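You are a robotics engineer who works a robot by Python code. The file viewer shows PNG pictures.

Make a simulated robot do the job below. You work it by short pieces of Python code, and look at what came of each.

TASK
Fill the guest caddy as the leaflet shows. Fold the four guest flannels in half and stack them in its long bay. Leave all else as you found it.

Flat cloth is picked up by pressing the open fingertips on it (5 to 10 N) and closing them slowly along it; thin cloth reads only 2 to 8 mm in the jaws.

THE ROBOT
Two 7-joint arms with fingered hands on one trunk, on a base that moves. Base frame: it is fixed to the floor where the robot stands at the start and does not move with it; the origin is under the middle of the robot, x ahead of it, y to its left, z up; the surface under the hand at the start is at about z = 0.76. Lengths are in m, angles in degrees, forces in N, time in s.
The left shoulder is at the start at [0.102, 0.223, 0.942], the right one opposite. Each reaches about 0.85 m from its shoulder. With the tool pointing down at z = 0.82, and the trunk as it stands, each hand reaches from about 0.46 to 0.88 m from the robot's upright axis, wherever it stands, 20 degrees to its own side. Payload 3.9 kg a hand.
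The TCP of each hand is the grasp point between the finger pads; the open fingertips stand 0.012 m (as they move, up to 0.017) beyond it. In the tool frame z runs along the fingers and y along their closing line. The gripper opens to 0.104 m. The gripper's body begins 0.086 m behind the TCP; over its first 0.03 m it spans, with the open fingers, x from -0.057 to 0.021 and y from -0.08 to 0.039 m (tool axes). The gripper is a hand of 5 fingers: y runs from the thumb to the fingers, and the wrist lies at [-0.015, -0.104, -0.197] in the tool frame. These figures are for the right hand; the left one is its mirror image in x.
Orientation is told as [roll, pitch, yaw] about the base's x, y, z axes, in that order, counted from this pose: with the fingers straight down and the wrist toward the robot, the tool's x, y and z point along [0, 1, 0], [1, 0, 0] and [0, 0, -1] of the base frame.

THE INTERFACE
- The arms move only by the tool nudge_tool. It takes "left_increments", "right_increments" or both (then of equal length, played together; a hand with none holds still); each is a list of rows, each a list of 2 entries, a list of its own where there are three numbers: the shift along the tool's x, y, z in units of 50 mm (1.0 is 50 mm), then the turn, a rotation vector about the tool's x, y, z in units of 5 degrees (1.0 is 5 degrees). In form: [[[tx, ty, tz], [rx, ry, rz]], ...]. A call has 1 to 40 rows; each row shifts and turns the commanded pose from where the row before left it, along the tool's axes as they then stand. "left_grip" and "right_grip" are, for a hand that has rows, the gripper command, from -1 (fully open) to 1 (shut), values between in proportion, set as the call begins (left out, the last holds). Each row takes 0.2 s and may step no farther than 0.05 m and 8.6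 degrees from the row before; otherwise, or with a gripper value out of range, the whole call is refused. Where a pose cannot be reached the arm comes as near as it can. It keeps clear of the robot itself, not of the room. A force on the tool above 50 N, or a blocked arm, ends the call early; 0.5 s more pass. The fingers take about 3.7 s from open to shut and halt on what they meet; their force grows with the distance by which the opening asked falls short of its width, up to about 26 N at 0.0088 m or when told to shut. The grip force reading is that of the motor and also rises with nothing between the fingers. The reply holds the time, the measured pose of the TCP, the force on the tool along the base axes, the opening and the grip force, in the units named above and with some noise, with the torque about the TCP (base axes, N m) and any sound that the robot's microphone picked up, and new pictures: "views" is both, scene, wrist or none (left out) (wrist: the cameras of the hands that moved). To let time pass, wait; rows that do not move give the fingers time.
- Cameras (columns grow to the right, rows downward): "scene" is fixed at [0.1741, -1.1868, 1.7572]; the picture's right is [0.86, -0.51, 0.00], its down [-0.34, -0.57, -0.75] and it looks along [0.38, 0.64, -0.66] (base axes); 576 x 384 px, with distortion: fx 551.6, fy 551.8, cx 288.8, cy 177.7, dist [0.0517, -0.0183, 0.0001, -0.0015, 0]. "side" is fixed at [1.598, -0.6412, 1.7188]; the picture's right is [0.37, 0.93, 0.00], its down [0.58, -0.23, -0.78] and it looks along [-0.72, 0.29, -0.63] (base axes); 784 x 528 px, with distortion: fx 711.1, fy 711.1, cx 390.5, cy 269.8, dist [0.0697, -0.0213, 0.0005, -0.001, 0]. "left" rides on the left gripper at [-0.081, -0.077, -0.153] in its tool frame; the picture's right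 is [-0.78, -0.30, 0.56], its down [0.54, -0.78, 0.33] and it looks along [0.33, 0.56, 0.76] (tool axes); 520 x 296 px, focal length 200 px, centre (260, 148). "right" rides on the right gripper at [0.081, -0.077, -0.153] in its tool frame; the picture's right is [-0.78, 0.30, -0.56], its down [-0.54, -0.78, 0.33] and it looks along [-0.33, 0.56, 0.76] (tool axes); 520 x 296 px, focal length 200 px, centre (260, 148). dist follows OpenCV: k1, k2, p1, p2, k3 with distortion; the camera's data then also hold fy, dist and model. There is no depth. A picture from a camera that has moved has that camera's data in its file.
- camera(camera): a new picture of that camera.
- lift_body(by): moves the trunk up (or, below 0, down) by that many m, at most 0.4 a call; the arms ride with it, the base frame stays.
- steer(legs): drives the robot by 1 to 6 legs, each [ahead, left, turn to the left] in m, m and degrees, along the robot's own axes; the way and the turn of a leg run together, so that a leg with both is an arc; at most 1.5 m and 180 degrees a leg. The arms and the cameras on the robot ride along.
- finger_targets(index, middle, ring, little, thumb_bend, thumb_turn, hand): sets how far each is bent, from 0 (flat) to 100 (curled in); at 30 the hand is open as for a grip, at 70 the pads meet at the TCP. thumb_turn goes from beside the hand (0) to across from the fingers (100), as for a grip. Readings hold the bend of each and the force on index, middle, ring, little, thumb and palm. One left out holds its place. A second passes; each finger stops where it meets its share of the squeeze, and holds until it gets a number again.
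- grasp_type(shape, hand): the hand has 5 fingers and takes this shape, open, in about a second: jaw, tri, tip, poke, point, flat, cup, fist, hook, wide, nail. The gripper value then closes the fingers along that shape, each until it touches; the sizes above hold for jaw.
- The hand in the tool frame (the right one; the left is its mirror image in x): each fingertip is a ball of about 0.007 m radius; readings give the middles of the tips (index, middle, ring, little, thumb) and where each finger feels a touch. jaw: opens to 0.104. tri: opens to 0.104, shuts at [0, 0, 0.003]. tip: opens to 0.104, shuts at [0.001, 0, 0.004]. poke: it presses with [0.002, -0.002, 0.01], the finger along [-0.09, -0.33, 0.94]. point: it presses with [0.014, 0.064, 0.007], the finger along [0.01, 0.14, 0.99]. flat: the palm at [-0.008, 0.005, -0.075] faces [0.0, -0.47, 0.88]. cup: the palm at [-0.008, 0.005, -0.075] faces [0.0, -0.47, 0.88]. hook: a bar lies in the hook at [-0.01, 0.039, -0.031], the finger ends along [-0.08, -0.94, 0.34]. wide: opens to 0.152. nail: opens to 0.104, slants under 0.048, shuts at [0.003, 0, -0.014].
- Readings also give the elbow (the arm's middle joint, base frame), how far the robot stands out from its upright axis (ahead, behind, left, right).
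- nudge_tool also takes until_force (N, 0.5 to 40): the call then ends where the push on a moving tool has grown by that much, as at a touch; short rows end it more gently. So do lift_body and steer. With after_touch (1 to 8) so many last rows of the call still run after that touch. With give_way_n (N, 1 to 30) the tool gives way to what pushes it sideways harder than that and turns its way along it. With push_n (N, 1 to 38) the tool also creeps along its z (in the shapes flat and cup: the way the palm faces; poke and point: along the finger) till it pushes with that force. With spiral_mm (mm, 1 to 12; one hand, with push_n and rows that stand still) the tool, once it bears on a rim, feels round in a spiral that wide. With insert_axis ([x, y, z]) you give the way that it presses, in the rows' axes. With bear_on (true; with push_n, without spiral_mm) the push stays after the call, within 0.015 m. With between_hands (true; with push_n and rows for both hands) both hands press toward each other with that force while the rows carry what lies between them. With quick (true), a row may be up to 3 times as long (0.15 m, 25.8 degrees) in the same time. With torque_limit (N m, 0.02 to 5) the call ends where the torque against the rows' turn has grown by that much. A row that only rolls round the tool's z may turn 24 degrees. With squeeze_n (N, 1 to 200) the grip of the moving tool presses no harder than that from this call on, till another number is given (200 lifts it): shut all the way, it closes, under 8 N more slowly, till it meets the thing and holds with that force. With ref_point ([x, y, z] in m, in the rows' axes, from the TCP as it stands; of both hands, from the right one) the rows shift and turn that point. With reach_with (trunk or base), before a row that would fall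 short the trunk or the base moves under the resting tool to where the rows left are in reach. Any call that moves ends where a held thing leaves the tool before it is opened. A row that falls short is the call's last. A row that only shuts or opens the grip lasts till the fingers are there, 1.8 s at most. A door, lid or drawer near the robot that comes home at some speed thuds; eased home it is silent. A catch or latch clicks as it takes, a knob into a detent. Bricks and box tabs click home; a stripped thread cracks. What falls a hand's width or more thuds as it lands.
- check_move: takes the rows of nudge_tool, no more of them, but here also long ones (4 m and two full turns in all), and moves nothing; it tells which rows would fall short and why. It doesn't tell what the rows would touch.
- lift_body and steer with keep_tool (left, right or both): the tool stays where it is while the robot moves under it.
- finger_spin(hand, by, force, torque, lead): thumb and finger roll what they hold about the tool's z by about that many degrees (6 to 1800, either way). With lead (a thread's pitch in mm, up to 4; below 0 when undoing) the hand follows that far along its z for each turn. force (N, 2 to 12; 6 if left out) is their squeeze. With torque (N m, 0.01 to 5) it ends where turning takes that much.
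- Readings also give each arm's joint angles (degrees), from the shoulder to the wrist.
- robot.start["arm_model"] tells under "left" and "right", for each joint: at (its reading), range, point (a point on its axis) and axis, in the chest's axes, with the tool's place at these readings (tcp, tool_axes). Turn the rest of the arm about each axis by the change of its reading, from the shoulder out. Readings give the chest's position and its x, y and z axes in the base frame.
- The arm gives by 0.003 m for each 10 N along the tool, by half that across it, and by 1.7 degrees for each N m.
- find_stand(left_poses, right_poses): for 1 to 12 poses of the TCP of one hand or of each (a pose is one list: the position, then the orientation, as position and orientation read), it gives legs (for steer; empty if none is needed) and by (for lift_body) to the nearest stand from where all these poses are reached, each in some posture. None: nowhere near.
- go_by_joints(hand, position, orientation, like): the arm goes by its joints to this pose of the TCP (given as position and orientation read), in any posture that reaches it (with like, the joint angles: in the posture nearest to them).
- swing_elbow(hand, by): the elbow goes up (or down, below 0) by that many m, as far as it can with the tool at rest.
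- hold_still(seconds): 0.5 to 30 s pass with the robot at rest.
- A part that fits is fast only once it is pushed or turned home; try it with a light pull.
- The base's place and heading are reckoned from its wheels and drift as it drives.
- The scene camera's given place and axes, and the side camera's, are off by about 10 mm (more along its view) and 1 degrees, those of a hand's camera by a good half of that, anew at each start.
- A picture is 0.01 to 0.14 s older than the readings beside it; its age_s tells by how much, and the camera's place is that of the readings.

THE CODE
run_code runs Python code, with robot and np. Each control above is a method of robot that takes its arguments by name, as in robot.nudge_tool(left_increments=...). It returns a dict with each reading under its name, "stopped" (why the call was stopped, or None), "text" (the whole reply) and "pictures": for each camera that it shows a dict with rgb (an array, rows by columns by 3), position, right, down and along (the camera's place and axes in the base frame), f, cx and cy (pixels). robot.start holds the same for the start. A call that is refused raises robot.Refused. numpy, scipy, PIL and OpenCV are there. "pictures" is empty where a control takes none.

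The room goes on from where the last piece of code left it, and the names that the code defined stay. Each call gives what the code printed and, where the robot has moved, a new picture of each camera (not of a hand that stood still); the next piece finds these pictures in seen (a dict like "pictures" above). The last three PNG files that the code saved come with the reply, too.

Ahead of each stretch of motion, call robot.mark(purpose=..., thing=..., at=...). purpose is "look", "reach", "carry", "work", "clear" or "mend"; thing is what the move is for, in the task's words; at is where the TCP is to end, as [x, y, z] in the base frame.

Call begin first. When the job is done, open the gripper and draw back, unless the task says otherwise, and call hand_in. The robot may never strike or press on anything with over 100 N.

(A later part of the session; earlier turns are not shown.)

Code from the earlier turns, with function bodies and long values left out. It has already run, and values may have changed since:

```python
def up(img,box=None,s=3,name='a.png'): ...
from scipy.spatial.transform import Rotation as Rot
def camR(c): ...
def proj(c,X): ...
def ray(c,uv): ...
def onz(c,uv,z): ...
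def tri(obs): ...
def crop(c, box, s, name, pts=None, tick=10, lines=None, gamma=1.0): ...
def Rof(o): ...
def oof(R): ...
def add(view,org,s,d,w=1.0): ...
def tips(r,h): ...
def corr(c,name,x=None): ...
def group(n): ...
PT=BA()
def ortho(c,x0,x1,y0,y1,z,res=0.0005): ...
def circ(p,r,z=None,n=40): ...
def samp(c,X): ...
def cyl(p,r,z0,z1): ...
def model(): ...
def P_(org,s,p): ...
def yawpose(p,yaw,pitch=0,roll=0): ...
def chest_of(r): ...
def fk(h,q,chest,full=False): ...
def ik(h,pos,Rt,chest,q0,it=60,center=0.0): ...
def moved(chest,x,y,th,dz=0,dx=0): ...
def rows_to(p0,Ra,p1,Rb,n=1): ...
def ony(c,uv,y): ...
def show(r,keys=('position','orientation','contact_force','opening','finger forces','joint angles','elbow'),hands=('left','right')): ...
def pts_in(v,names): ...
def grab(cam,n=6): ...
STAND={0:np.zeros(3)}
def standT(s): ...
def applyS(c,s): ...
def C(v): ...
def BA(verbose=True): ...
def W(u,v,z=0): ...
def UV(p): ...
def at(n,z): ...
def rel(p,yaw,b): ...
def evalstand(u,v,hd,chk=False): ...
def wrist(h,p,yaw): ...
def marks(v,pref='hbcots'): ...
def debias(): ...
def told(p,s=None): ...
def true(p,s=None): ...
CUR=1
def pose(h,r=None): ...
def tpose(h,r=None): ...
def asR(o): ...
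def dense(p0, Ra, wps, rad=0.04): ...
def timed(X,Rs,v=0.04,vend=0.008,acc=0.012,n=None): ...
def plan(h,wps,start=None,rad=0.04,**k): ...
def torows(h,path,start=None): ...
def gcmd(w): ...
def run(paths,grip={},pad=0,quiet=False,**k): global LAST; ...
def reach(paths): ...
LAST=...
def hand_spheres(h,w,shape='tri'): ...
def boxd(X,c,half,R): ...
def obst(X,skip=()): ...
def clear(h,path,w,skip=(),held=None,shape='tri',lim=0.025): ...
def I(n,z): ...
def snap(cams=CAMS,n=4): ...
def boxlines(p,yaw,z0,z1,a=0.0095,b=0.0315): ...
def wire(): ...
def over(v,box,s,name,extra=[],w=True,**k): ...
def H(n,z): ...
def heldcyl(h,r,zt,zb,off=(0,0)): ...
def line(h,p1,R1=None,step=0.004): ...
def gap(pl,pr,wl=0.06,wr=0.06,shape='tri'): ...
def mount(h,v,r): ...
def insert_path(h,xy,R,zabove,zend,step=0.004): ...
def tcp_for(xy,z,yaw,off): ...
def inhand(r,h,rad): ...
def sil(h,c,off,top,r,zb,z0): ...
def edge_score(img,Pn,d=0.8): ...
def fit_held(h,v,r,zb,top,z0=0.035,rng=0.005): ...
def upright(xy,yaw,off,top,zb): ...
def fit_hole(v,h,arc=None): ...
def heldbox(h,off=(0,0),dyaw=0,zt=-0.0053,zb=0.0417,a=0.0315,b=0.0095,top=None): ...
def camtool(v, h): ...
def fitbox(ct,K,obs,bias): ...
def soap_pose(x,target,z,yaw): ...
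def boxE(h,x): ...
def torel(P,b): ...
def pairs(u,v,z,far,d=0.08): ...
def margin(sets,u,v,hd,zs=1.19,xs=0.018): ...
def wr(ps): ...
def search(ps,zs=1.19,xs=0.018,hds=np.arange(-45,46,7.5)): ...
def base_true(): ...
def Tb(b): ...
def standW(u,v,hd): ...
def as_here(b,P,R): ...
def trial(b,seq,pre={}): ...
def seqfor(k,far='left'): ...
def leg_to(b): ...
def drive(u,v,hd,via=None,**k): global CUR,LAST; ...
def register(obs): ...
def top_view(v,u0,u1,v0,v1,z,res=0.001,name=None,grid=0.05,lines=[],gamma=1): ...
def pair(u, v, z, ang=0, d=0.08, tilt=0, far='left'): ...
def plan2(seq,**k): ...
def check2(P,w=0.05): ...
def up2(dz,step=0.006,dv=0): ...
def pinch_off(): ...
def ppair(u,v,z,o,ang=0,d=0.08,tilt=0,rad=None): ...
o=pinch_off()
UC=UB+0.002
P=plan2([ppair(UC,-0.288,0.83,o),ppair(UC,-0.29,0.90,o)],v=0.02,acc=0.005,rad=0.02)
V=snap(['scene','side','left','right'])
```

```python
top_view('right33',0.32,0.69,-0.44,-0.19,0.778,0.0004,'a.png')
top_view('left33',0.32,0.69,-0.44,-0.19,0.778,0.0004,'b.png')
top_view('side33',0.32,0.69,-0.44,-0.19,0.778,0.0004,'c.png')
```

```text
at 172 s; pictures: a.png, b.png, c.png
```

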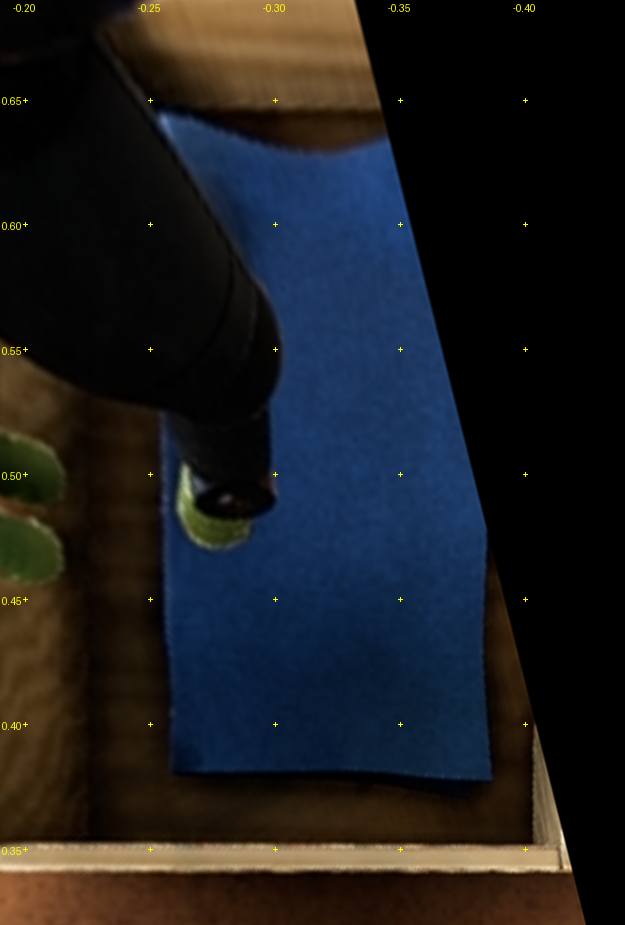

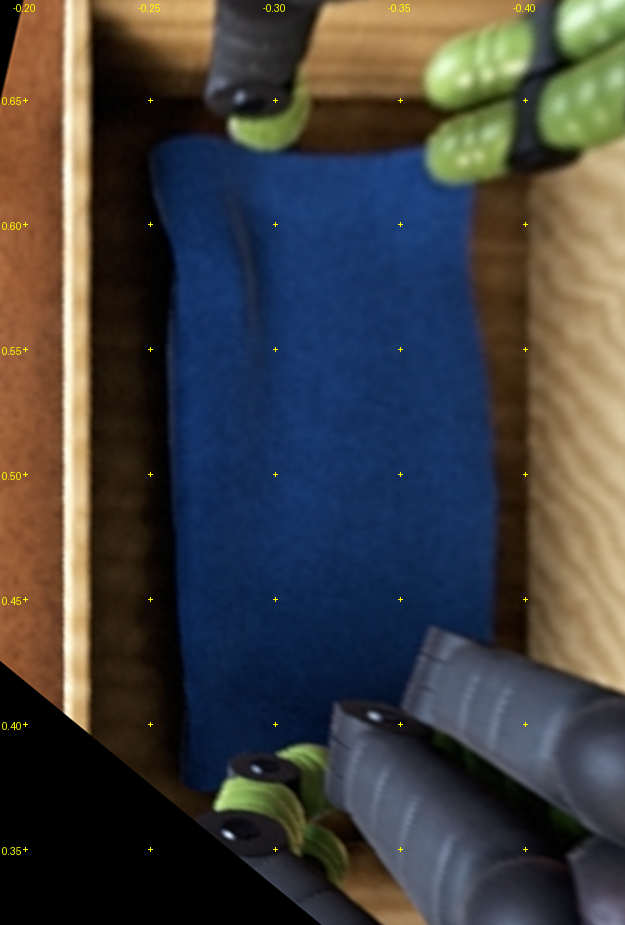

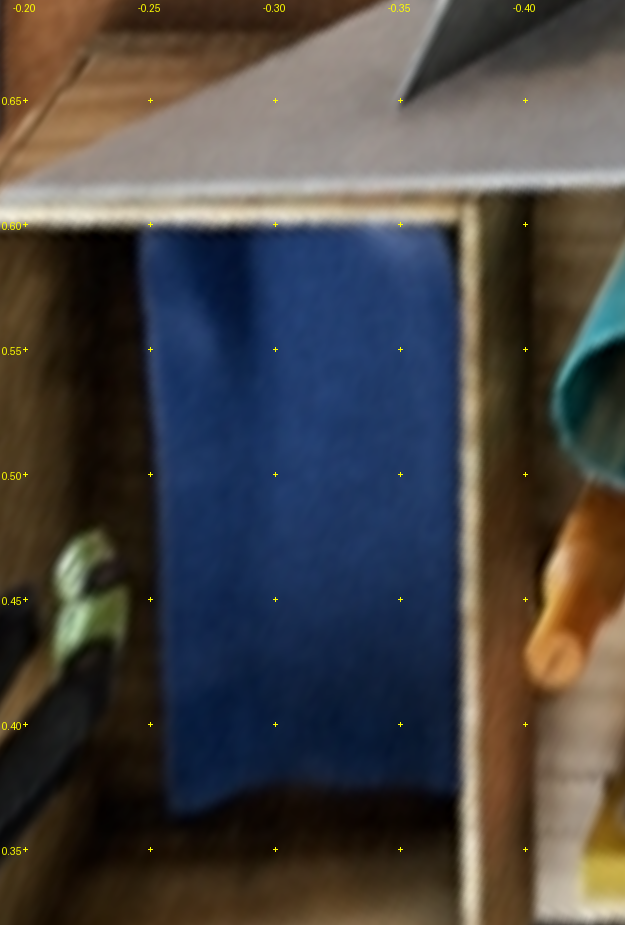

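```python
FC2={'W':(0.463,0.217,0.0),'G':(0.749,-0.057,1.0),'P':(0.749,0.218,-2.7)}
def pickseq(k):
    u,v,a=FC2[k]
    return [pair(u,v,0.90,a),pair(u,v,0.772,a),pair(u,v,0.965,a)]
def placeseq():
    return [ppair(UC,-0.362,0.972,o),ppair(UC,-0.379,0.905,o),ppair(UC,-0.288,0.81,o),ppair(UC,-0.288,0.90,o)]
def mid(k):
    u,v,a=FC2[k]; return [pair((u+UC)/2,(v-0.36)/2,0.97,a/2)]
for b in [(0.26,-0.05,-30),(0.24,-0.05,-25),(0.24,-0.10,-20),(0.24,-0.12,-10),(0.22,-0.10,-15),(0.25,-0.08,-22),(0.20,-0.10,-15)]:
    print(b,trial(standW(*b),pickseq('G')+mid('G')+placeseq()))
```

```text
(0.26, -0.05, -30) ['every row is in reach']
(0.24, -0.05, -25) ['every row is in reach']
(0.24, -0.1, -20) ['every row is in reach']
(0.24, -0.12, -10) ['every row is in reach']
(0.22, -0.1, -15) ['every row is in reach']
(0.25, -0.08, -22) ['every row is in reach']
(0.2, -0.1, -15) ['every row is in reach']
at 172 s; pictures: scene, side
```

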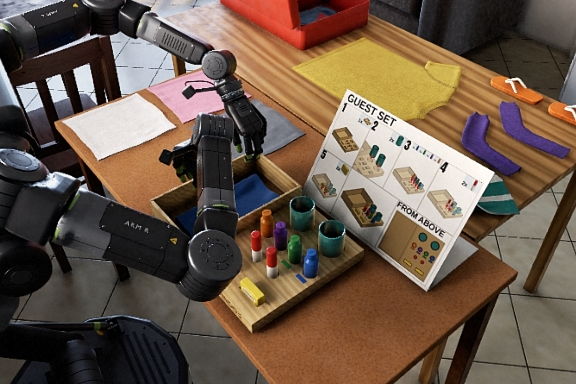

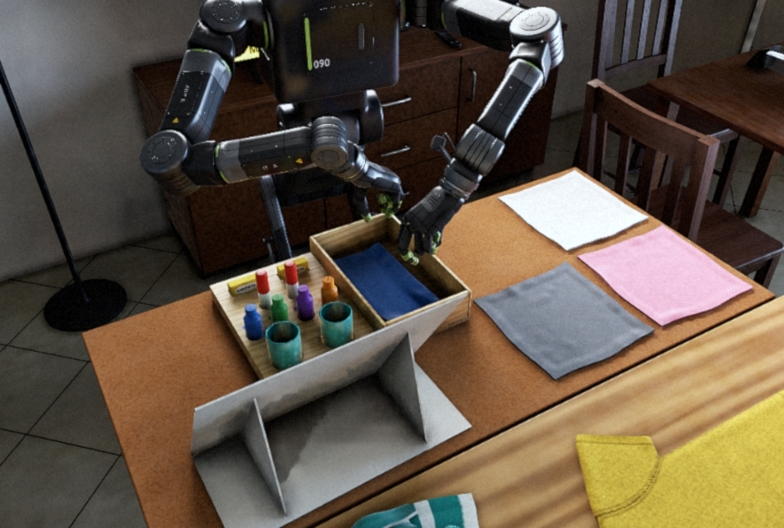

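```python
def ok(b,seq):
    t=trial(standW(*b),seq); return 'OK' if t==['every row is in reach'] else ' | '.join(x[:110] for x in t[:2])
for b in [(0.18,-0.10,-15),(0.16,-0.10,-15),(0.18,-0.10,-25),(0.16,-0.12,-25),(0.18,-0.05,-20),(0.18,-0.15,-10),(0.20,-0.05,-20)]:
    print('G',b,ok(b,pickseq('G')+mid('G')+placeseq()))
for b in [(0.20,-0.02,-10),(0.20,0.0,-15),(0.22,-0.02,-15),(0.22,-0.02,-5),(0.20,-0.05,0),(0.18,0.02,-10),(0.16,0.03,-15),(0.24,-0.03,-10),(0.22,-0.05,-10)]:
    print('P',b,round(np.hypot(b[0]-0.354,b[1]-0.321),3),ok(b,pickseq('P')))
```

```text
G (0.18, -0.1, -15) OK
G (0.16, -0.1, -15) left hand would fall short: row 2, 3 (row 2: the arm is stretched; short by 0.062 m and 0.0 degrees; another p
G (0.18, -0.1, -25) right hand would fall short: row 2, 3 (row 2: the arm would meet the robot's body; short by 0.079 m and 0.0 de
G (0.16, -0.12, -25) right hand would fall short: row 1, 2, 3 (row 1: joint 2 at its end (1 is at the shoulder); short by 0.018 m a
G (0.18, -0.05, -20) OK
G (0.18, -0.15, -10) left hand would fall short: row 2 (row 2: joint 4 at its end (1 is at the shoulder); short by 0.043 m and 0.0 
G (0.2, -0.05, -20) OK
P (0.2, -0.02, -10) 0.374 left hand would fall short: row 2 (row 2: joint 4 at its end (1 is at the shoulder); short by 0.043 m and 0.0  | right hand would fall short: row 1, 2, 3 (row 1: joint 2 at its end (1 is at the shoulder); short by 0.025 m a
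P (0.2, 0.0, -15) 0.356 right hand would fall short: row 1, 2, 3 (row 1: joint 2 at its end (1 is at the shoulder); short by 0.036 m a
P (0.22, -0.02, -15) 0.366 right hand would fall short: row 1, 2, 3 (row 1: joint 2 at its end (1 is at the shoulder); short by 0.041 m a
P (0.22, -0.02, -5) 0.366 left hand would fall short: row 2 (row 2: the arm is stretched; short by 0.039 m and 0.0 degrees; another post | right hand would fall short: row 2, 3 (row 2: the arm would meet the robot's body; short by 0.053 m and 0.0 de
P (0.2, -0.05, 0) 0.402 left hand would fall short: row 1, 2, 3 (row 1: the arm is stretched; short by 0.038 m and 2.0 degrees; the la | right hand would fall short: row 2, 3 (row 2: joint 2 at its end (1 is at the shoulder); short by 0.09 m and 0
P (0.18, 0.02, -10) 0.348 left hand would fall short: row 2, 3 (row 2: the arm is stretched; short by 0.095 m and 0.0 degrees; another p | right hand would fall short: row 1, 2, 3 (row 1: joint 2 at its end (1 is at the shoulder); short by 0.006 m a
P (0.16, 0.03, -15) 0.35 left hand would fall short: row 2, 3 (row 2: the arm is stretched; short by 0.096 m and 0.0 degrees; another p | right hand would fall short: row 1, 2, 3 (row 1: joint 2 at its end (1 is at the shoulder); short by 0.04 m an
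P (0.24, -0.03, -10) 0.369 right hand would fall short: row 1, 2, 3 (row 1: joint 2 at its end (1 is at the shoulder); short by 0.011 m a
P (0.22, -0.05, -10) 0.394 left hand would fall short: row 2 (row 2: the arm is stretched; short by 0.006 m and 0.0 degrees; another post | right hand would fall short: row 1, 2, 3 (row 1: joint 2 at its end (1 is at the shoulder); short by 0.04 m an
at 172 s; pictures: scene, side
```

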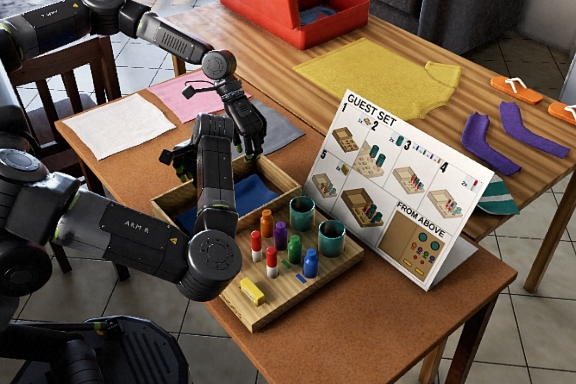

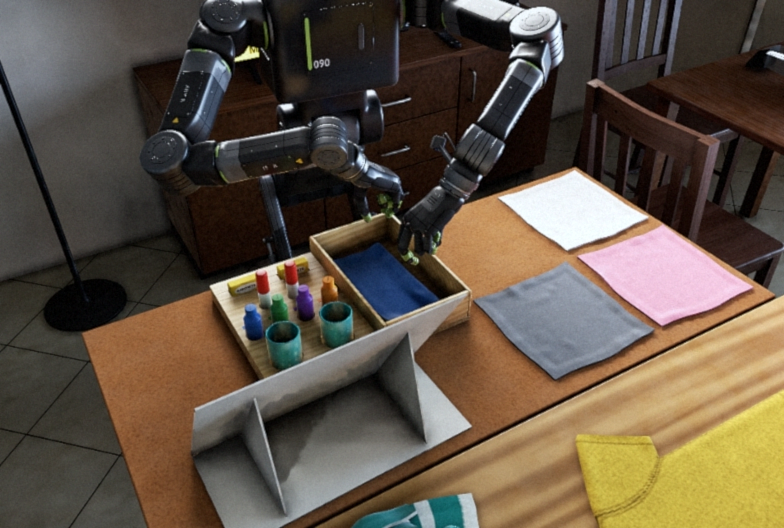

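```python
def chest_now():
    Rz,t=standT(STAND[CUR]); return Rz@np.array(LAST['chest position'])+t, Rz@np.array(LAST['chest axes']).T
def chest_at(b,f):
    Rb,tb=Tb(b); p=np.array([-0.021+0.089*f,0,1.193-0.239*f]); return Rb@p+tb, Rb@Rot.from_euler('y',1.6+17.6*f,degrees=True).as_matrix()
def trial2(b,f,seq,full=False):
    pa,Ra=chest_now(); pb,Rb=chest_at(standW(*b),f); Q=Ra@Rb.T
    rows={h:[(Q@(np.array(s[h][0])-pb)+pa,Q@asR(s[h][1])) for s in seq] for h in('left','right')}
    t=robot.check_move(**{h+'_increments':torows(h,rows[h]) for h in rows})['text']
    t=[l for l in t.split('\n') if 'fingertips' not in l]
    if t==['every row is in reach']: return 'OK'
    if full: return t
    import re
    return ' | '.join(x[0]+':'+(re.search(r'\(row \d+: (.*?)(;| \()',x).group(1)[:22] if re.search(r'\(row \d+: (.*?)(;| \()',x) else x[:40])+' '+(re.search(r'short by ([\d.]+)',x).group(1) if 'short by' in x else '') for x in t[:2])
import time
t0=time.time()
for f in [0,0.4,0.7]:
  for (u,v) in [(0.14,0.03),(0.18,0.0),(0.22,-0.03)]:
    for hd in [-10,0,10,20]:
        print(f,u,v,hd,trial2((u,v,hd),f,pickseq('P')))
print(time.time()-t0)
```

```text
0 0.14 0.03 -10 l:the arm is stretched 0.051 | r:joint 2 at its end 0.03
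0 0.14 0.03 0 l:the arm is stretched 0.087 | r:the arm would meet the 0.049
0 0.14 0.03 10 l:the arm is stretched 0.098 | r:the arm would meet the 0.012
0 0.14 0.03 20 l:the arm is stretched 0.115
0 0.18 0.0 -10 l:joint 4 at its end 0.097 | r:joint 2 at its end 0.022
0 0.18 0.0 0 l:the arm is stretched 0.047 | r:the arm would meet the 0.012
0 0.18 0.0 10 l:the arm is stretched 0.071
0 0.18 0.0 20 l:the arm is stretched 0.083
0 0.22 -0.03 -10 r:joint 2 at its end 0.022
0 0.22 -0.03 0 l:the arm is stretched 0.115
0 0.22 -0.03 10 l:the arm is stretched 0.042
0 0.22 -0.03 20 l:the arm is stretched 0.056
0.4 0.14 0.03 -10 l:joint 4 at its end 0.011 | r:joint 2 at its end 0.107
0.4 0.14 0.03 0 l:the arm is stretched 0.043
0.4 0.14 0.03 10 l:the arm is stretched 0.086 | r:the arm would meet the 0.014
0.4 0.14 0.03 20 l:the arm is stretched 0.12
0.4 0.18 0.0 -10 r:joint 2 at its end 0.064
0.4 0.18 0.0 0 l:joint 4 at its end 0.011
0.4 0.18 0.0 10 l:joint 4 at its end 0.042
0.4 0.18 0.0 20 l:the arm is stretched 0.082
0.4 0.22 -0.03 -10 r:joint 2 at its end 0.006
0.4 0.22 -0.03 0 OK
0.4 0.22 -0.03 10 l:the arm is stretched 0.031
0.4 0.22 -0.03 20 l:the arm is stretched 0.043 | r:the arm would meet the 0.006
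0.7 0.14 0.03 -10 r:the arm would meet the 0.035
0.7 0.14 0.03 0 l:joint 4 at its end 0.009
0.7 0.14 0.03 10 l:the arm is stretched 0.072 | r:the arm would meet the 0.026
0.7 0.14 0.03 20 l:the arm is stretched 0.122
0.7 0.18 0.0 -10 r:the arm would meet the 0.048
0.7 0.18 0.0 0 OK
0.7 0.18 0.0 10 l:the arm is stretched 0.012 | r:the arm would meet the 0.006
0.7 0.18 0.0 20 l:the arm is stretched 0.074 | r:the arm would meet the 0.014
0.7 0.22 -0.03 -10 r:joint 2 at its end 0.009
0.7 0.22 -0.03 0 OK
0.7 0.22 -0.03 10 OK
0.7 0.22 -0.03 20 l:the arm is stretched 0.02 | r:the arm would meet the 0.003
43.49631118774414
at 172 s; pictures: scene, side
```

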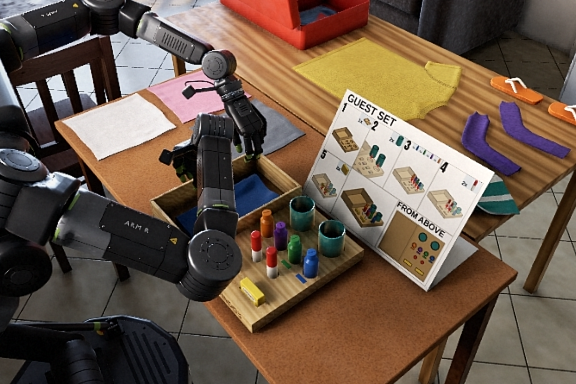

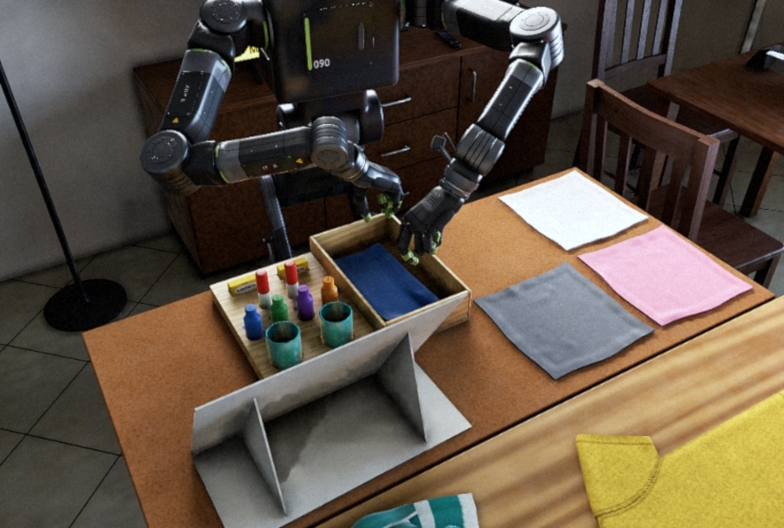

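```python
for b in [(0.074,0.061,-8.4),(0.074,0.03,-8.4),(0.074,0.0,-4)]:
    print('W',b,trial2(b,0,pickseq('W')))
for f in [0,0.6]:
  for b in [(0.20,-0.04,-21),(0.20,-0.02,-28),(0.20,-0.06,-15),(0.19,-0.08,-15)]:
    print(f,b,'G',trial2(b,f,pickseq('G')),'place',trial2(b,f,placeseq()))
for b in [(0.20,-0.02,0),(0.20,-0.04,3),(0.20,-0.01,2)]:
    print('P',b,trial2(b,0.6,pickseq('P')))
```

```text
W (0.074, 0.061, -8.4) OK
W (0.074, 0.03, -8.4) OK
W (0.074, 0.0, -4) OK
0 (0.2, -0.04, -21) G OK place OK
0 (0.2, -0.02, -28) G OK place OK
0 (0.2, -0.06, -15) G OK place OK
0 (0.19, -0.08, -15) G OK place OK
0.6 (0.2, -0.04, -21) G OK place OK
0.6 (0.2, -0.02, -28) G OK place OK
0.6 (0.2, -0.06, -15) G OK place OK
0.6 (0.19, -0.08, -15) G OK place OK
P (0.2, -0.02, 0) OK
P (0.2, -0.04, 3) OK
P (0.2, -0.01, 2) OK
at 172 s; pictures: scene, side
```

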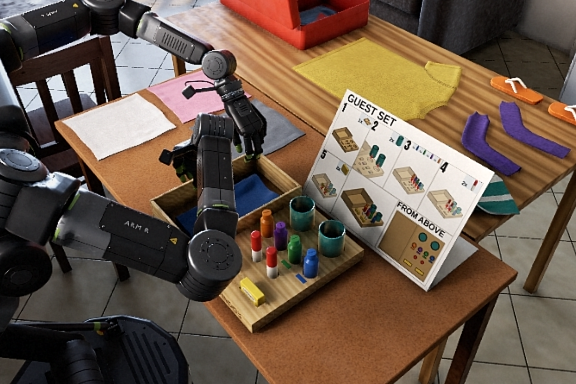

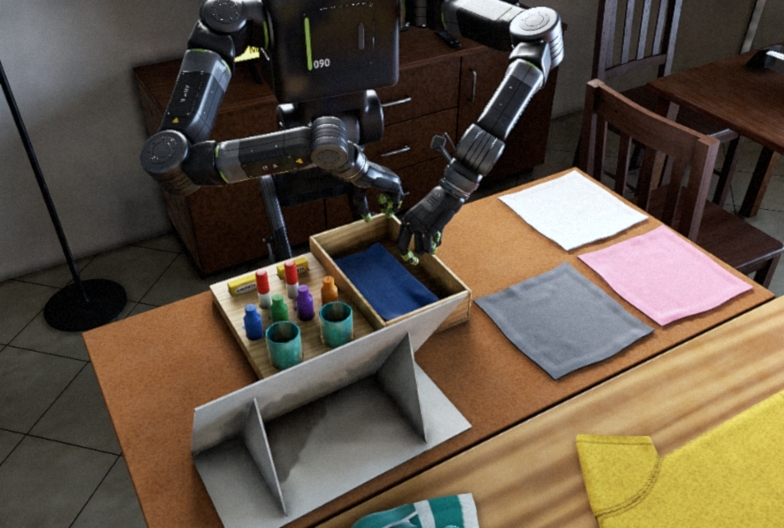

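```python
robot.mark(purpose="reach",thing="white flannel",at=[float(x) for x in W(0.463,0.217,0.775)])
r=drive(0.074,0.04,-8.4)
V=snap(['scene','side','left','right']); print(V, LAST['left_elbow'],LAST['right_elbow'])
```

```text
leg [-0.032  0.248 -0.079]
stopped None base [0.0714 0.0415] -7.921417013273333
left [ 0.5892 -0.0307  0.9   ] [  0.1   0.1 -89.7] 0.03 [0.0, 0.0, 0.0, 0.0, 0.0, 0.0]
right [ 0.4294 -0.0382  0.9001] [-0.1  0.  90.3] 0.0278 [0.0, 0.1, 0.0, 0.0, 0.1, 0.0]
{'scene': 'scene34', 'side': 'side34', 'left': 'left34', 'right': 'right34'}
{'scene': 'scene34', 'side': 'side34', 'left': 'left34', 'right': 'right34'} [0.392, 0.375, 1.195] [0.319, -0.3409, 1.038]
at 174 s; pictures: scene, right, left, side
```

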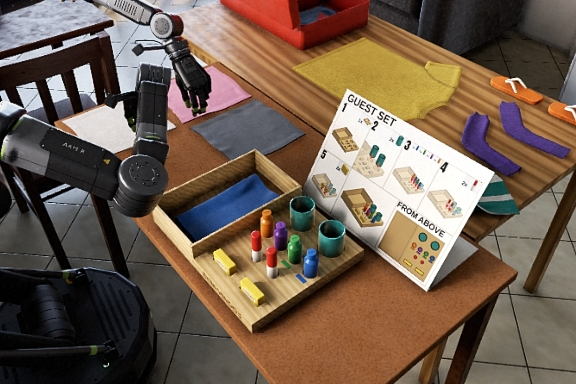

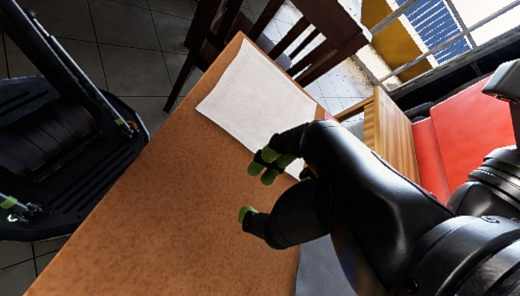

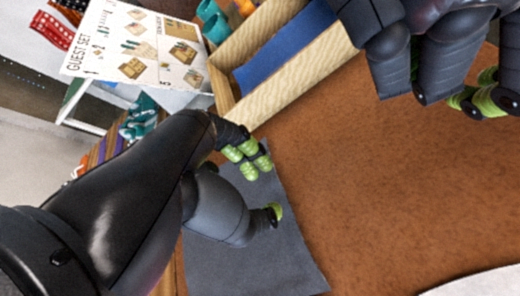

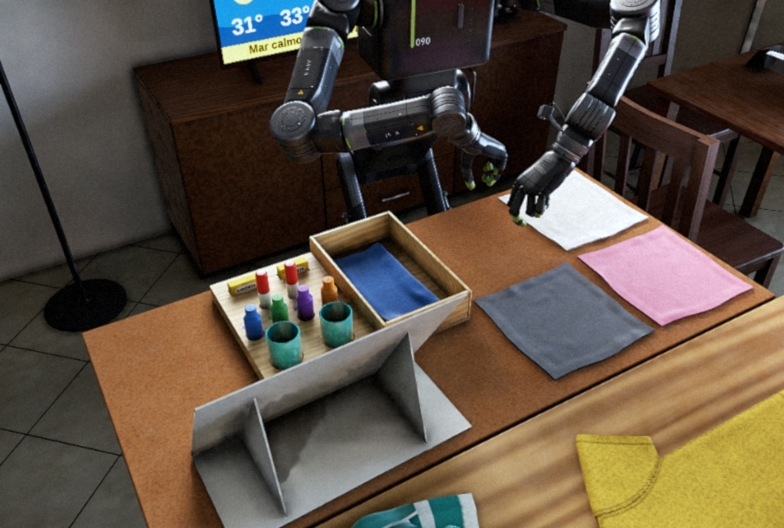

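```python
print({k:np.round(UV(PT[k]),4) for k in PT if k[:2] in('fW','fG','fP') or k[0]=='b' or k[0]=='T'})
def outline(k): return [UV(PT['f'+k+c]) for c in('nl','fl','fr','nr','nl')]
top_view('right34',0.29,0.64,0.04,0.39,0.765,0.0004,'a.png',lines=[outline('W')])
top_view('left34',0.29,0.90,-0.44,0.2,0.765,0.0007,'b.png',lines=[outline('W'),outline('G')])
top_view('side31',0.29,0.64,0.04,0.39,0.765,0.0004,'c.png',lines=[outline('W')])
```

```text
{'Tfl': array([0.9131, 0.3568, 0.7617]), 'Tnl': array([0.3125, 0.3614, 0.7613]), 'bfl': array([ 0.6618, -0.2158,  0.836 ]), 'bfr': array([ 0.6618, -0.4094,  0.8359]), 'bnl': array([ 0.3425, -0.2168,  0.836 ]), 'bnr': array([ 0.3433, -0.4111,  0.836 ]), 'fGfl': array([0.8679, 0.0719, 0.7665]), 'fGfr': array([ 0.8728, -0.1754,  0.7638]), 'fGnl': array([0.618 , 0.068 , 0.7659]), 'fGnr': array([ 0.6219, -0.179 ,  0.7646]), 'fPfl': array([0.8757, 0.3378, 0.7658]), 'fPfr': array([0.8663, 0.0924, 0.766 ]), 'fPnl': array([0.6232, 0.3495, 0.7657]), 'fPnr': array([0.6148, 0.1026, 0.7646]), 'fWfl': array([0.5832, 0.3456, 0.7659]), 'fWfr': array([0.5875, 0.0969, 0.7657]), 'fWnl': array([0.3312, 0.3431, 0.7656]), 'fWnr': array([0.3361, 0.0947, 0.7659])}
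at 174 s; pictures: a.png, b.png, c.png
```

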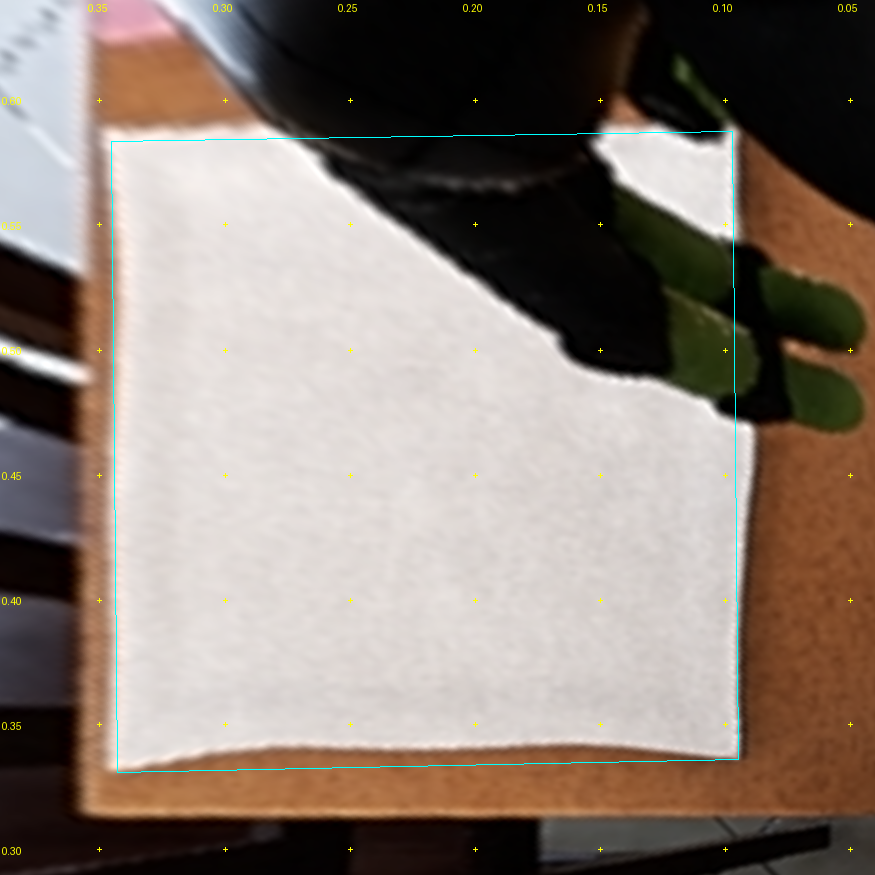

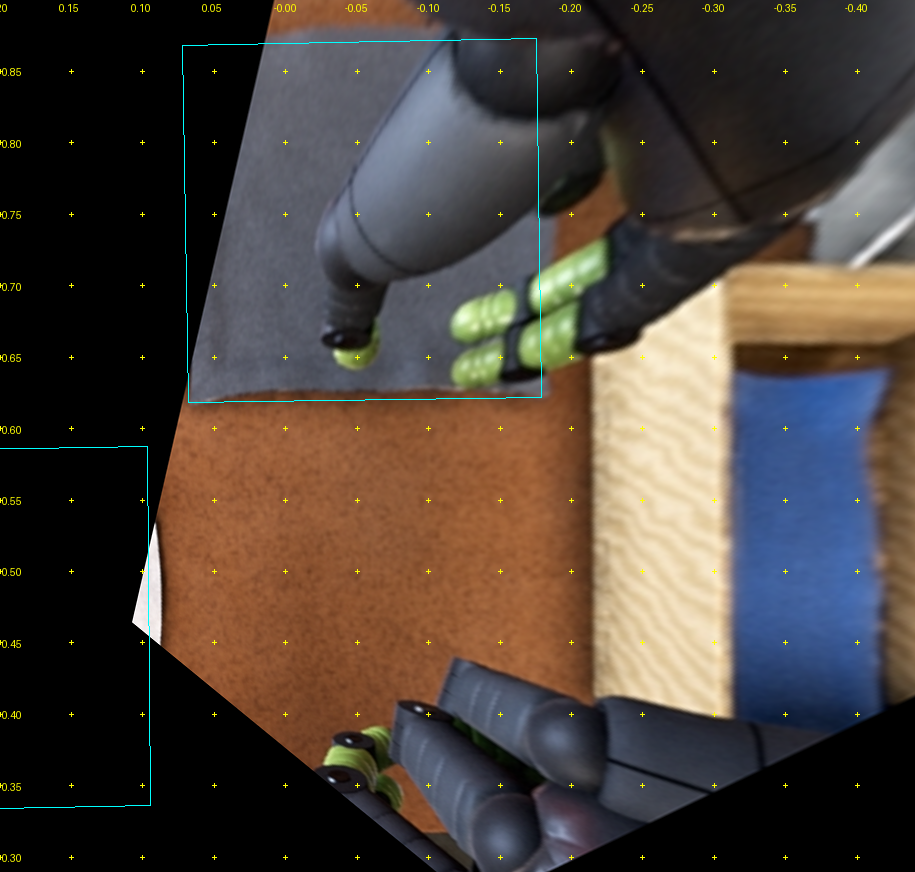

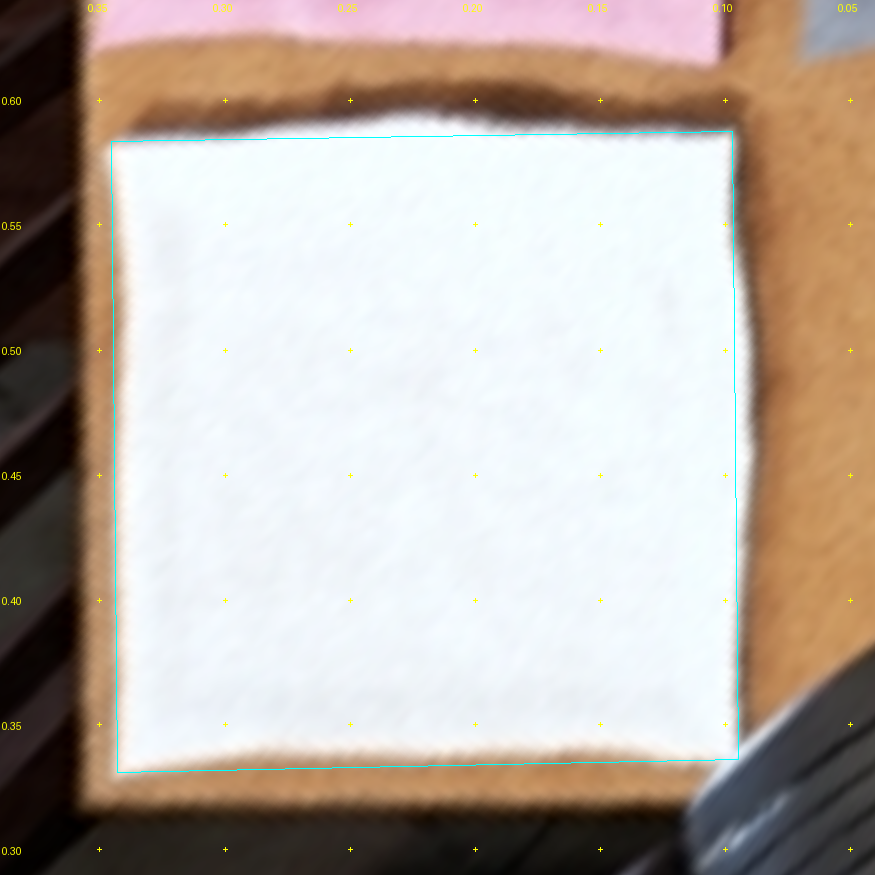

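```python
u,v,a=0.464,0.2185,0.3
robot.mark(purpose="reach",thing="white flannel",at=[float(x) for x in W(u,v,0.774)])
P=plan2([pair(u,v,0.86,a),pair(u,v,0.780,a)],rad=0.05)
check2(P)
t=robot.check_move(**{h+'_increments':torows(h,P[h]) for h in P})['text']
if 'every row is in reach' in t:
    r=run(P,grip={'left':0.05,'right':0.05})
    print(LAST['left_elbow'],UV(true(LAST['left_elbow'])))
    V=snap(['scene','side','left','right']); print(V)
```

```text
left clear {} of 12
right clear {} of 12
hand gap 0.051 8
n 12 ['every row is in reach']
rows 12 t 177.9 stopped: None []
  left [0.5067 0.2948 0.7803] [  0.    0.1 -81.4] err [-0.  -0.3  0.3] F [0.0, 0.1, 0.1] T [-0.02, 0.01, 0.01] open 0.0482 ff [0.0, 0.1, 0.1, 0.0, 0.1, 0.0] q [78.4, 54.1, -110.3, 86.0, 126.2, -39.8, -75.8]
  right [0.3487 0.2698 0.7799] [-0.1  0.1 98.6] err [ 0.2 -1.4 -0.1] F [0.0, 0.1, -0.3] T [0.01, 0.02, 0.01] open 0.0482 ff [0.0, 0.0, 0.0, 0.0, 0.0, 0.0] q [54.0, -3.1, -88.3, 83.6, 61.1, -53.2, -15.0]
[0.279, 0.528, 1.138] [0.3563 0.4827 1.138 ]
{'scene': 'scene35', 'side': 'side35', 'left': 'left35', 'right': 'right35'}
{'scene': 'scene35', 'side': 'side35', 'left': 'left35', 'right': 'right35'}
at 178 s; pictures: scene, right, left, side
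```

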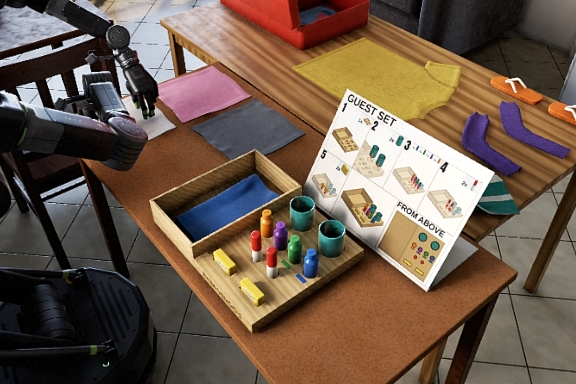

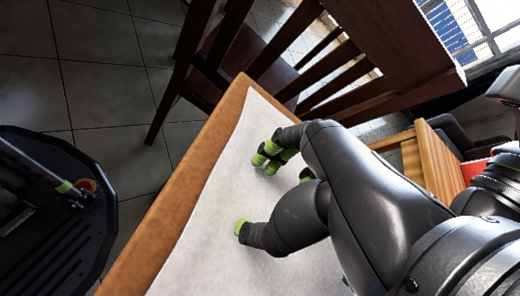

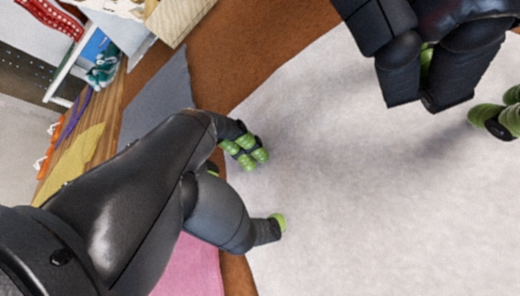

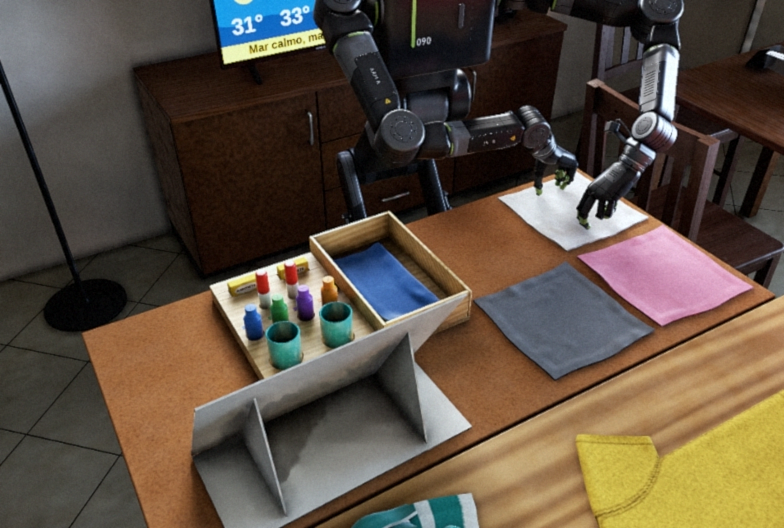

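```python
robot.mark(purpose="reach",thing="white flannel",at=[float(x) for x in W(u,v,0.774)])
r=run({'left':[],'right':[]},pad=7,push_n=7.5)
print([UV(tpose(h)[0]) for h in('left','right')])
if min(LAST['left_contact_force'][2],LAST['right_contact_force'][2])>4.5:
    r=run({'left':[],'right':[]},pad=11,push_n=7.5,grip={'left':0,'right':0},squeeze_n=15)
V=snap(['scene','side','left','right']); print(V)
```

```text
rows 7 t 179.9 stopped: None []
  left [0.5073 0.2948 0.7741] [  0.2  -0.1 -81.3] err None F [-0.1, 1.8, 8.1] T [-0.04, -0.01, -0.01] open 0.049 ff [0.0, 0.0, 0.1, 0.1, 0.0, 0.0] q [77.0, 53.7, -109.6, 84.8, 126.6, -39.6, -76.8]
  right [0.3487 0.2704 0.7736] [-0.2 -0.1 98.5] err None F [0.8, -1.9, 7.2] T [-0.04, -0.03, 0.0] open 0.0502 ff [0.1, 0.0, 0.1, 0.0, 0.1, 0.0] q [53.4, -3.4, -88.5, 82.4, 61.0, -52.4, -15.8]
[array([0.5445, 0.2185, 0.7741]), array([0.3841, 0.2173, 0.7736])]
rows 11 t 185.0 stopped: None []
  left [0.5086 0.2922 0.7753] [  0.2  -0.2 -81.4] err None F [2.0, -3.0, 7.6] T [0.0, 0.01, 0.05] open 0.0 ff [0.1, 0.0, 0.1, 0.0, 0.0, 0.0] q [77.1, 53.5, -109.4, 84.9, 126.5, -39.5, -76.6]
  right [0.3482 0.2719 0.774 ] [-0.1 -0.4 98.5] err None F [1.3, 2.2, 7.1] T [0.08, 0.01, -0.04] open 0.005 ff [0.1, 0.0, 0.0, 0.1, 0.0, 0.0] q [53.2, -3.5, -88.4, 82.4, 61.0, -52.2, -15.9]
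{'scene': 'scene36', 'side': 'side36', 'left': 'left36', 'right': 'right36'}
{'scene': 'scene36', 'side': 'side36', 'left': 'left36', 'right': 'right36'}
at 185 s; pictures: scene, right, left, side
```

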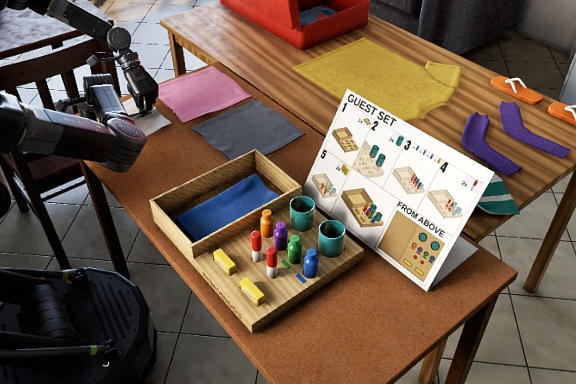

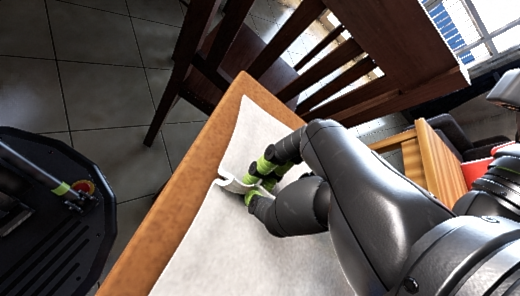

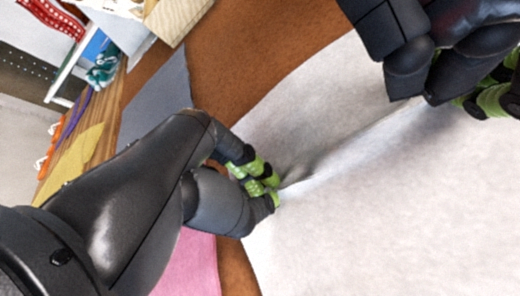

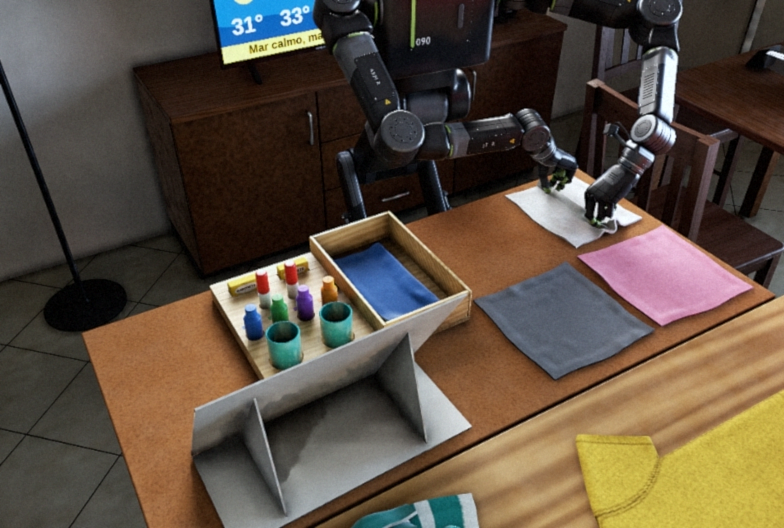

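```python
print(LAST['left_fingertips'],LAST['right_fingertips'],LAST['left_bend'],LAST['left_finger_force'],LAST['right_finger_force'])
crop(C('side36'),(540,160,660,260),8,'a.png')
crop(C('left36'),(200,130,360,240),7,'b.png')
crop(C('right36'),(190,130,320,240),7,'c.png')
```

```text
[[-0.009, 0.0019, 0.0035], [0.009, -0.0003, 0.0035], [0.025, -0.0054, -0.0653], [0.037, -0.0051, -0.071], [-0.0015, -0.0142, 0.002]] [[0.0085, 0.008, 0.0055], [-0.009, 0.0086, 0.0022], [-0.026, -0.0041, -0.0656], [-0.0369, -0.0054, -0.071], [-0.0003, -0.0062, 0.0007]] [70.0, 72.0, 100.0, 100.0, 65.0, 100.0] 14.5 14.5
at 185 s; pictures: a.png, b.png, c.png
```

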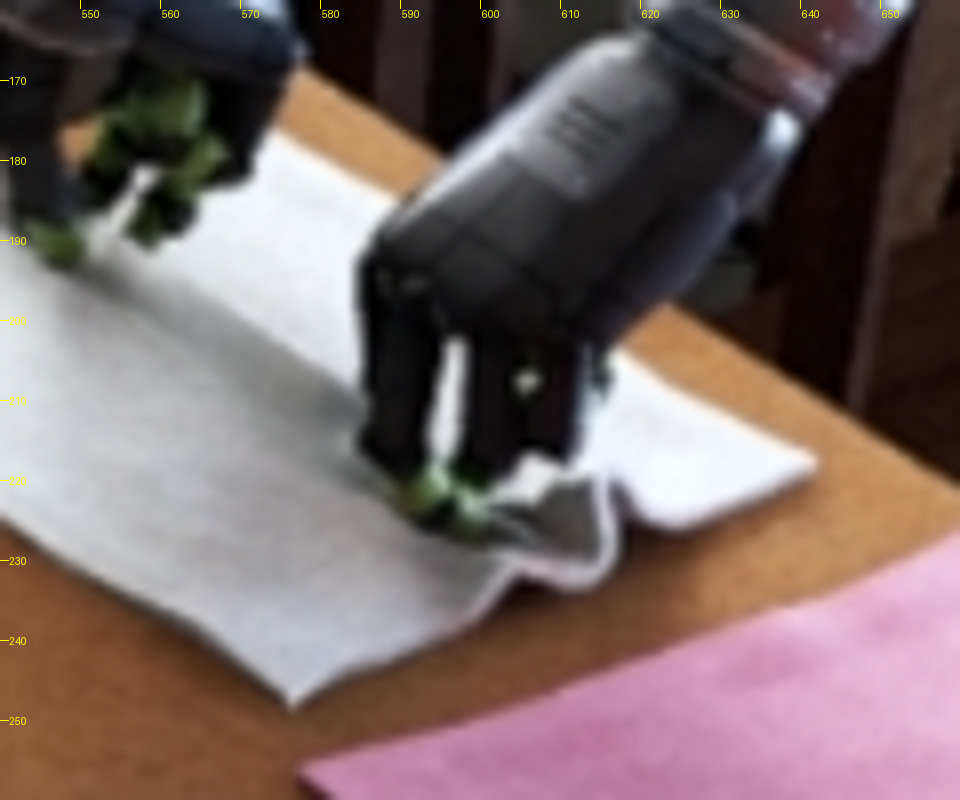

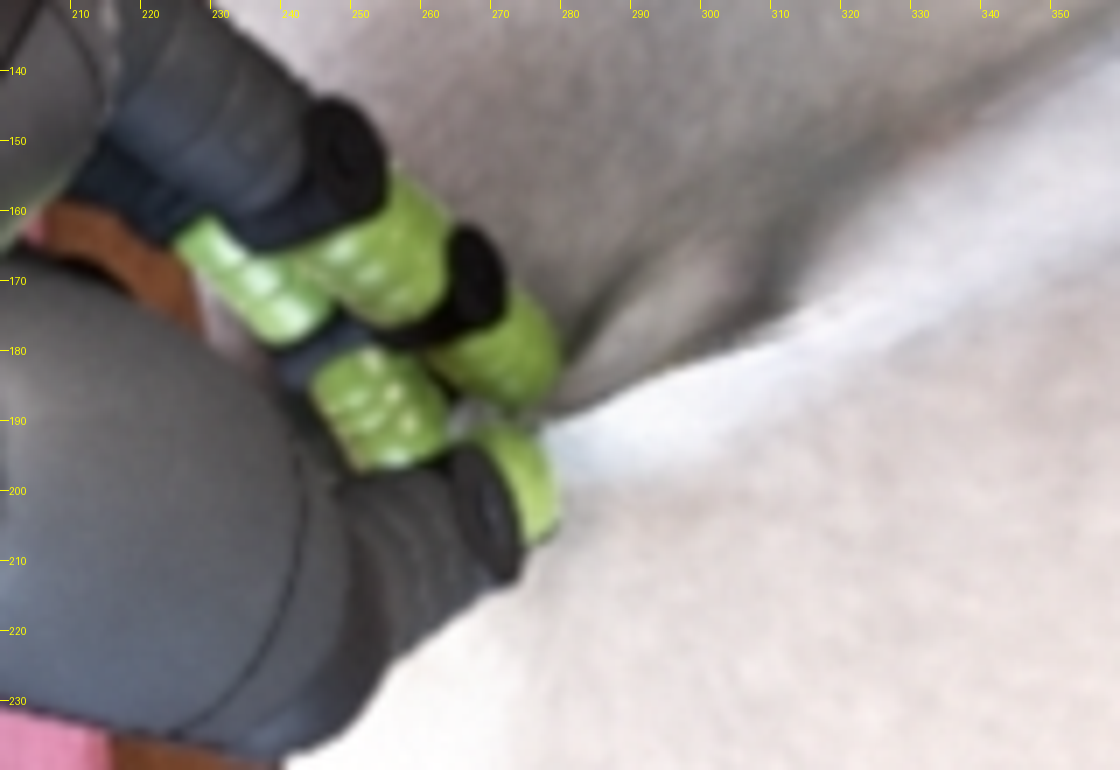

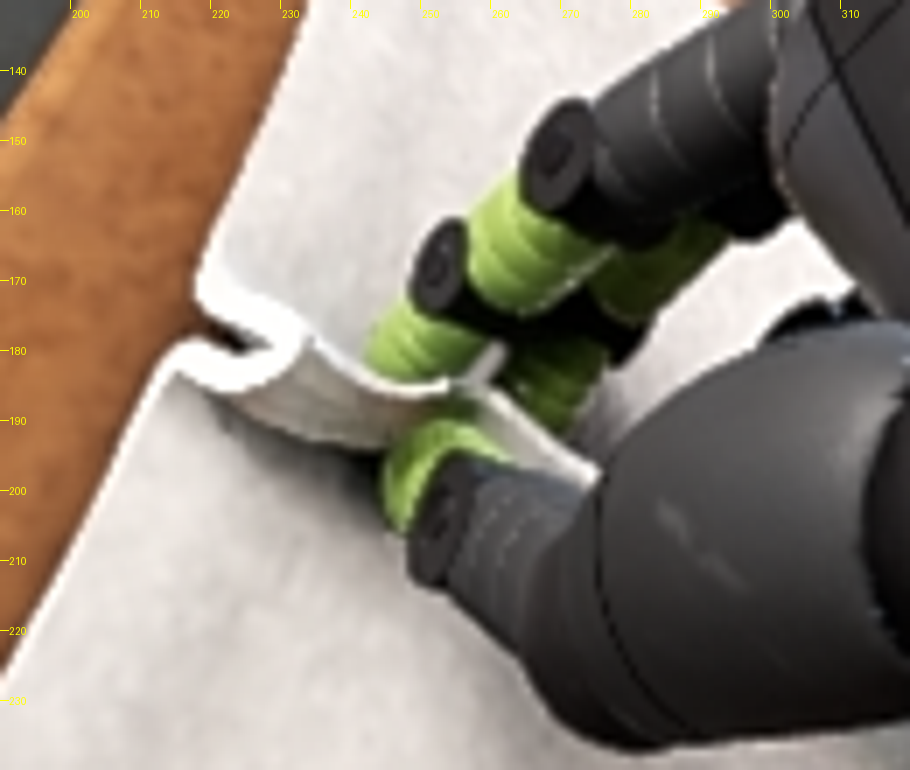

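```python
robot.mark(purpose="work",thing="white flannel",at=[float(x) for x in W(u,v,0.965)])
r=run(up2(0.04,0.005))
V=snap(['scene','side','left','right']); print(V)
crop(C(V['side']),(480,130,680,270),5,'a.png')
```

```text
rows 9 t 187.3 stopped: None []
  left [0.507  0.2941 0.8113] [  0.1   0.  -81.4] err [-1.6  1.9 -4. ] F [-0.3, 0.1, 0.0] T [0.0, -0.03, 0.05] open 0.0 ff [0.0, 0.1, 0.0, 0.0, 0.0, 0.0] q [81.5, 56.3, -109.1, 89.6, 123.7, -42.3, -71.3]
  right [0.3488 0.2703 0.8092] [-0.1  0.1 98.6] err [ 0.6 -1.6 -4.8] F [0.0, 0.5, 0.2] T [-0.08, 0.0, 0.02] open 0.0048 ff [0.0, 0.1, 0.0, 0.0, 0.1, 0.0] q [56.1, -3.0, -86.4, 86.9, 61.6, -56.5, -12.5]
{'scene': 'scene37', 'side': 'side37', 'left': 'left37', 'right': 'right37'}
{'scene': 'scene37', 'side': 'side37', 'left': 'left37', 'right': 'right37'}
at 187 s; pictures: scene, right, left, side, a.png
```

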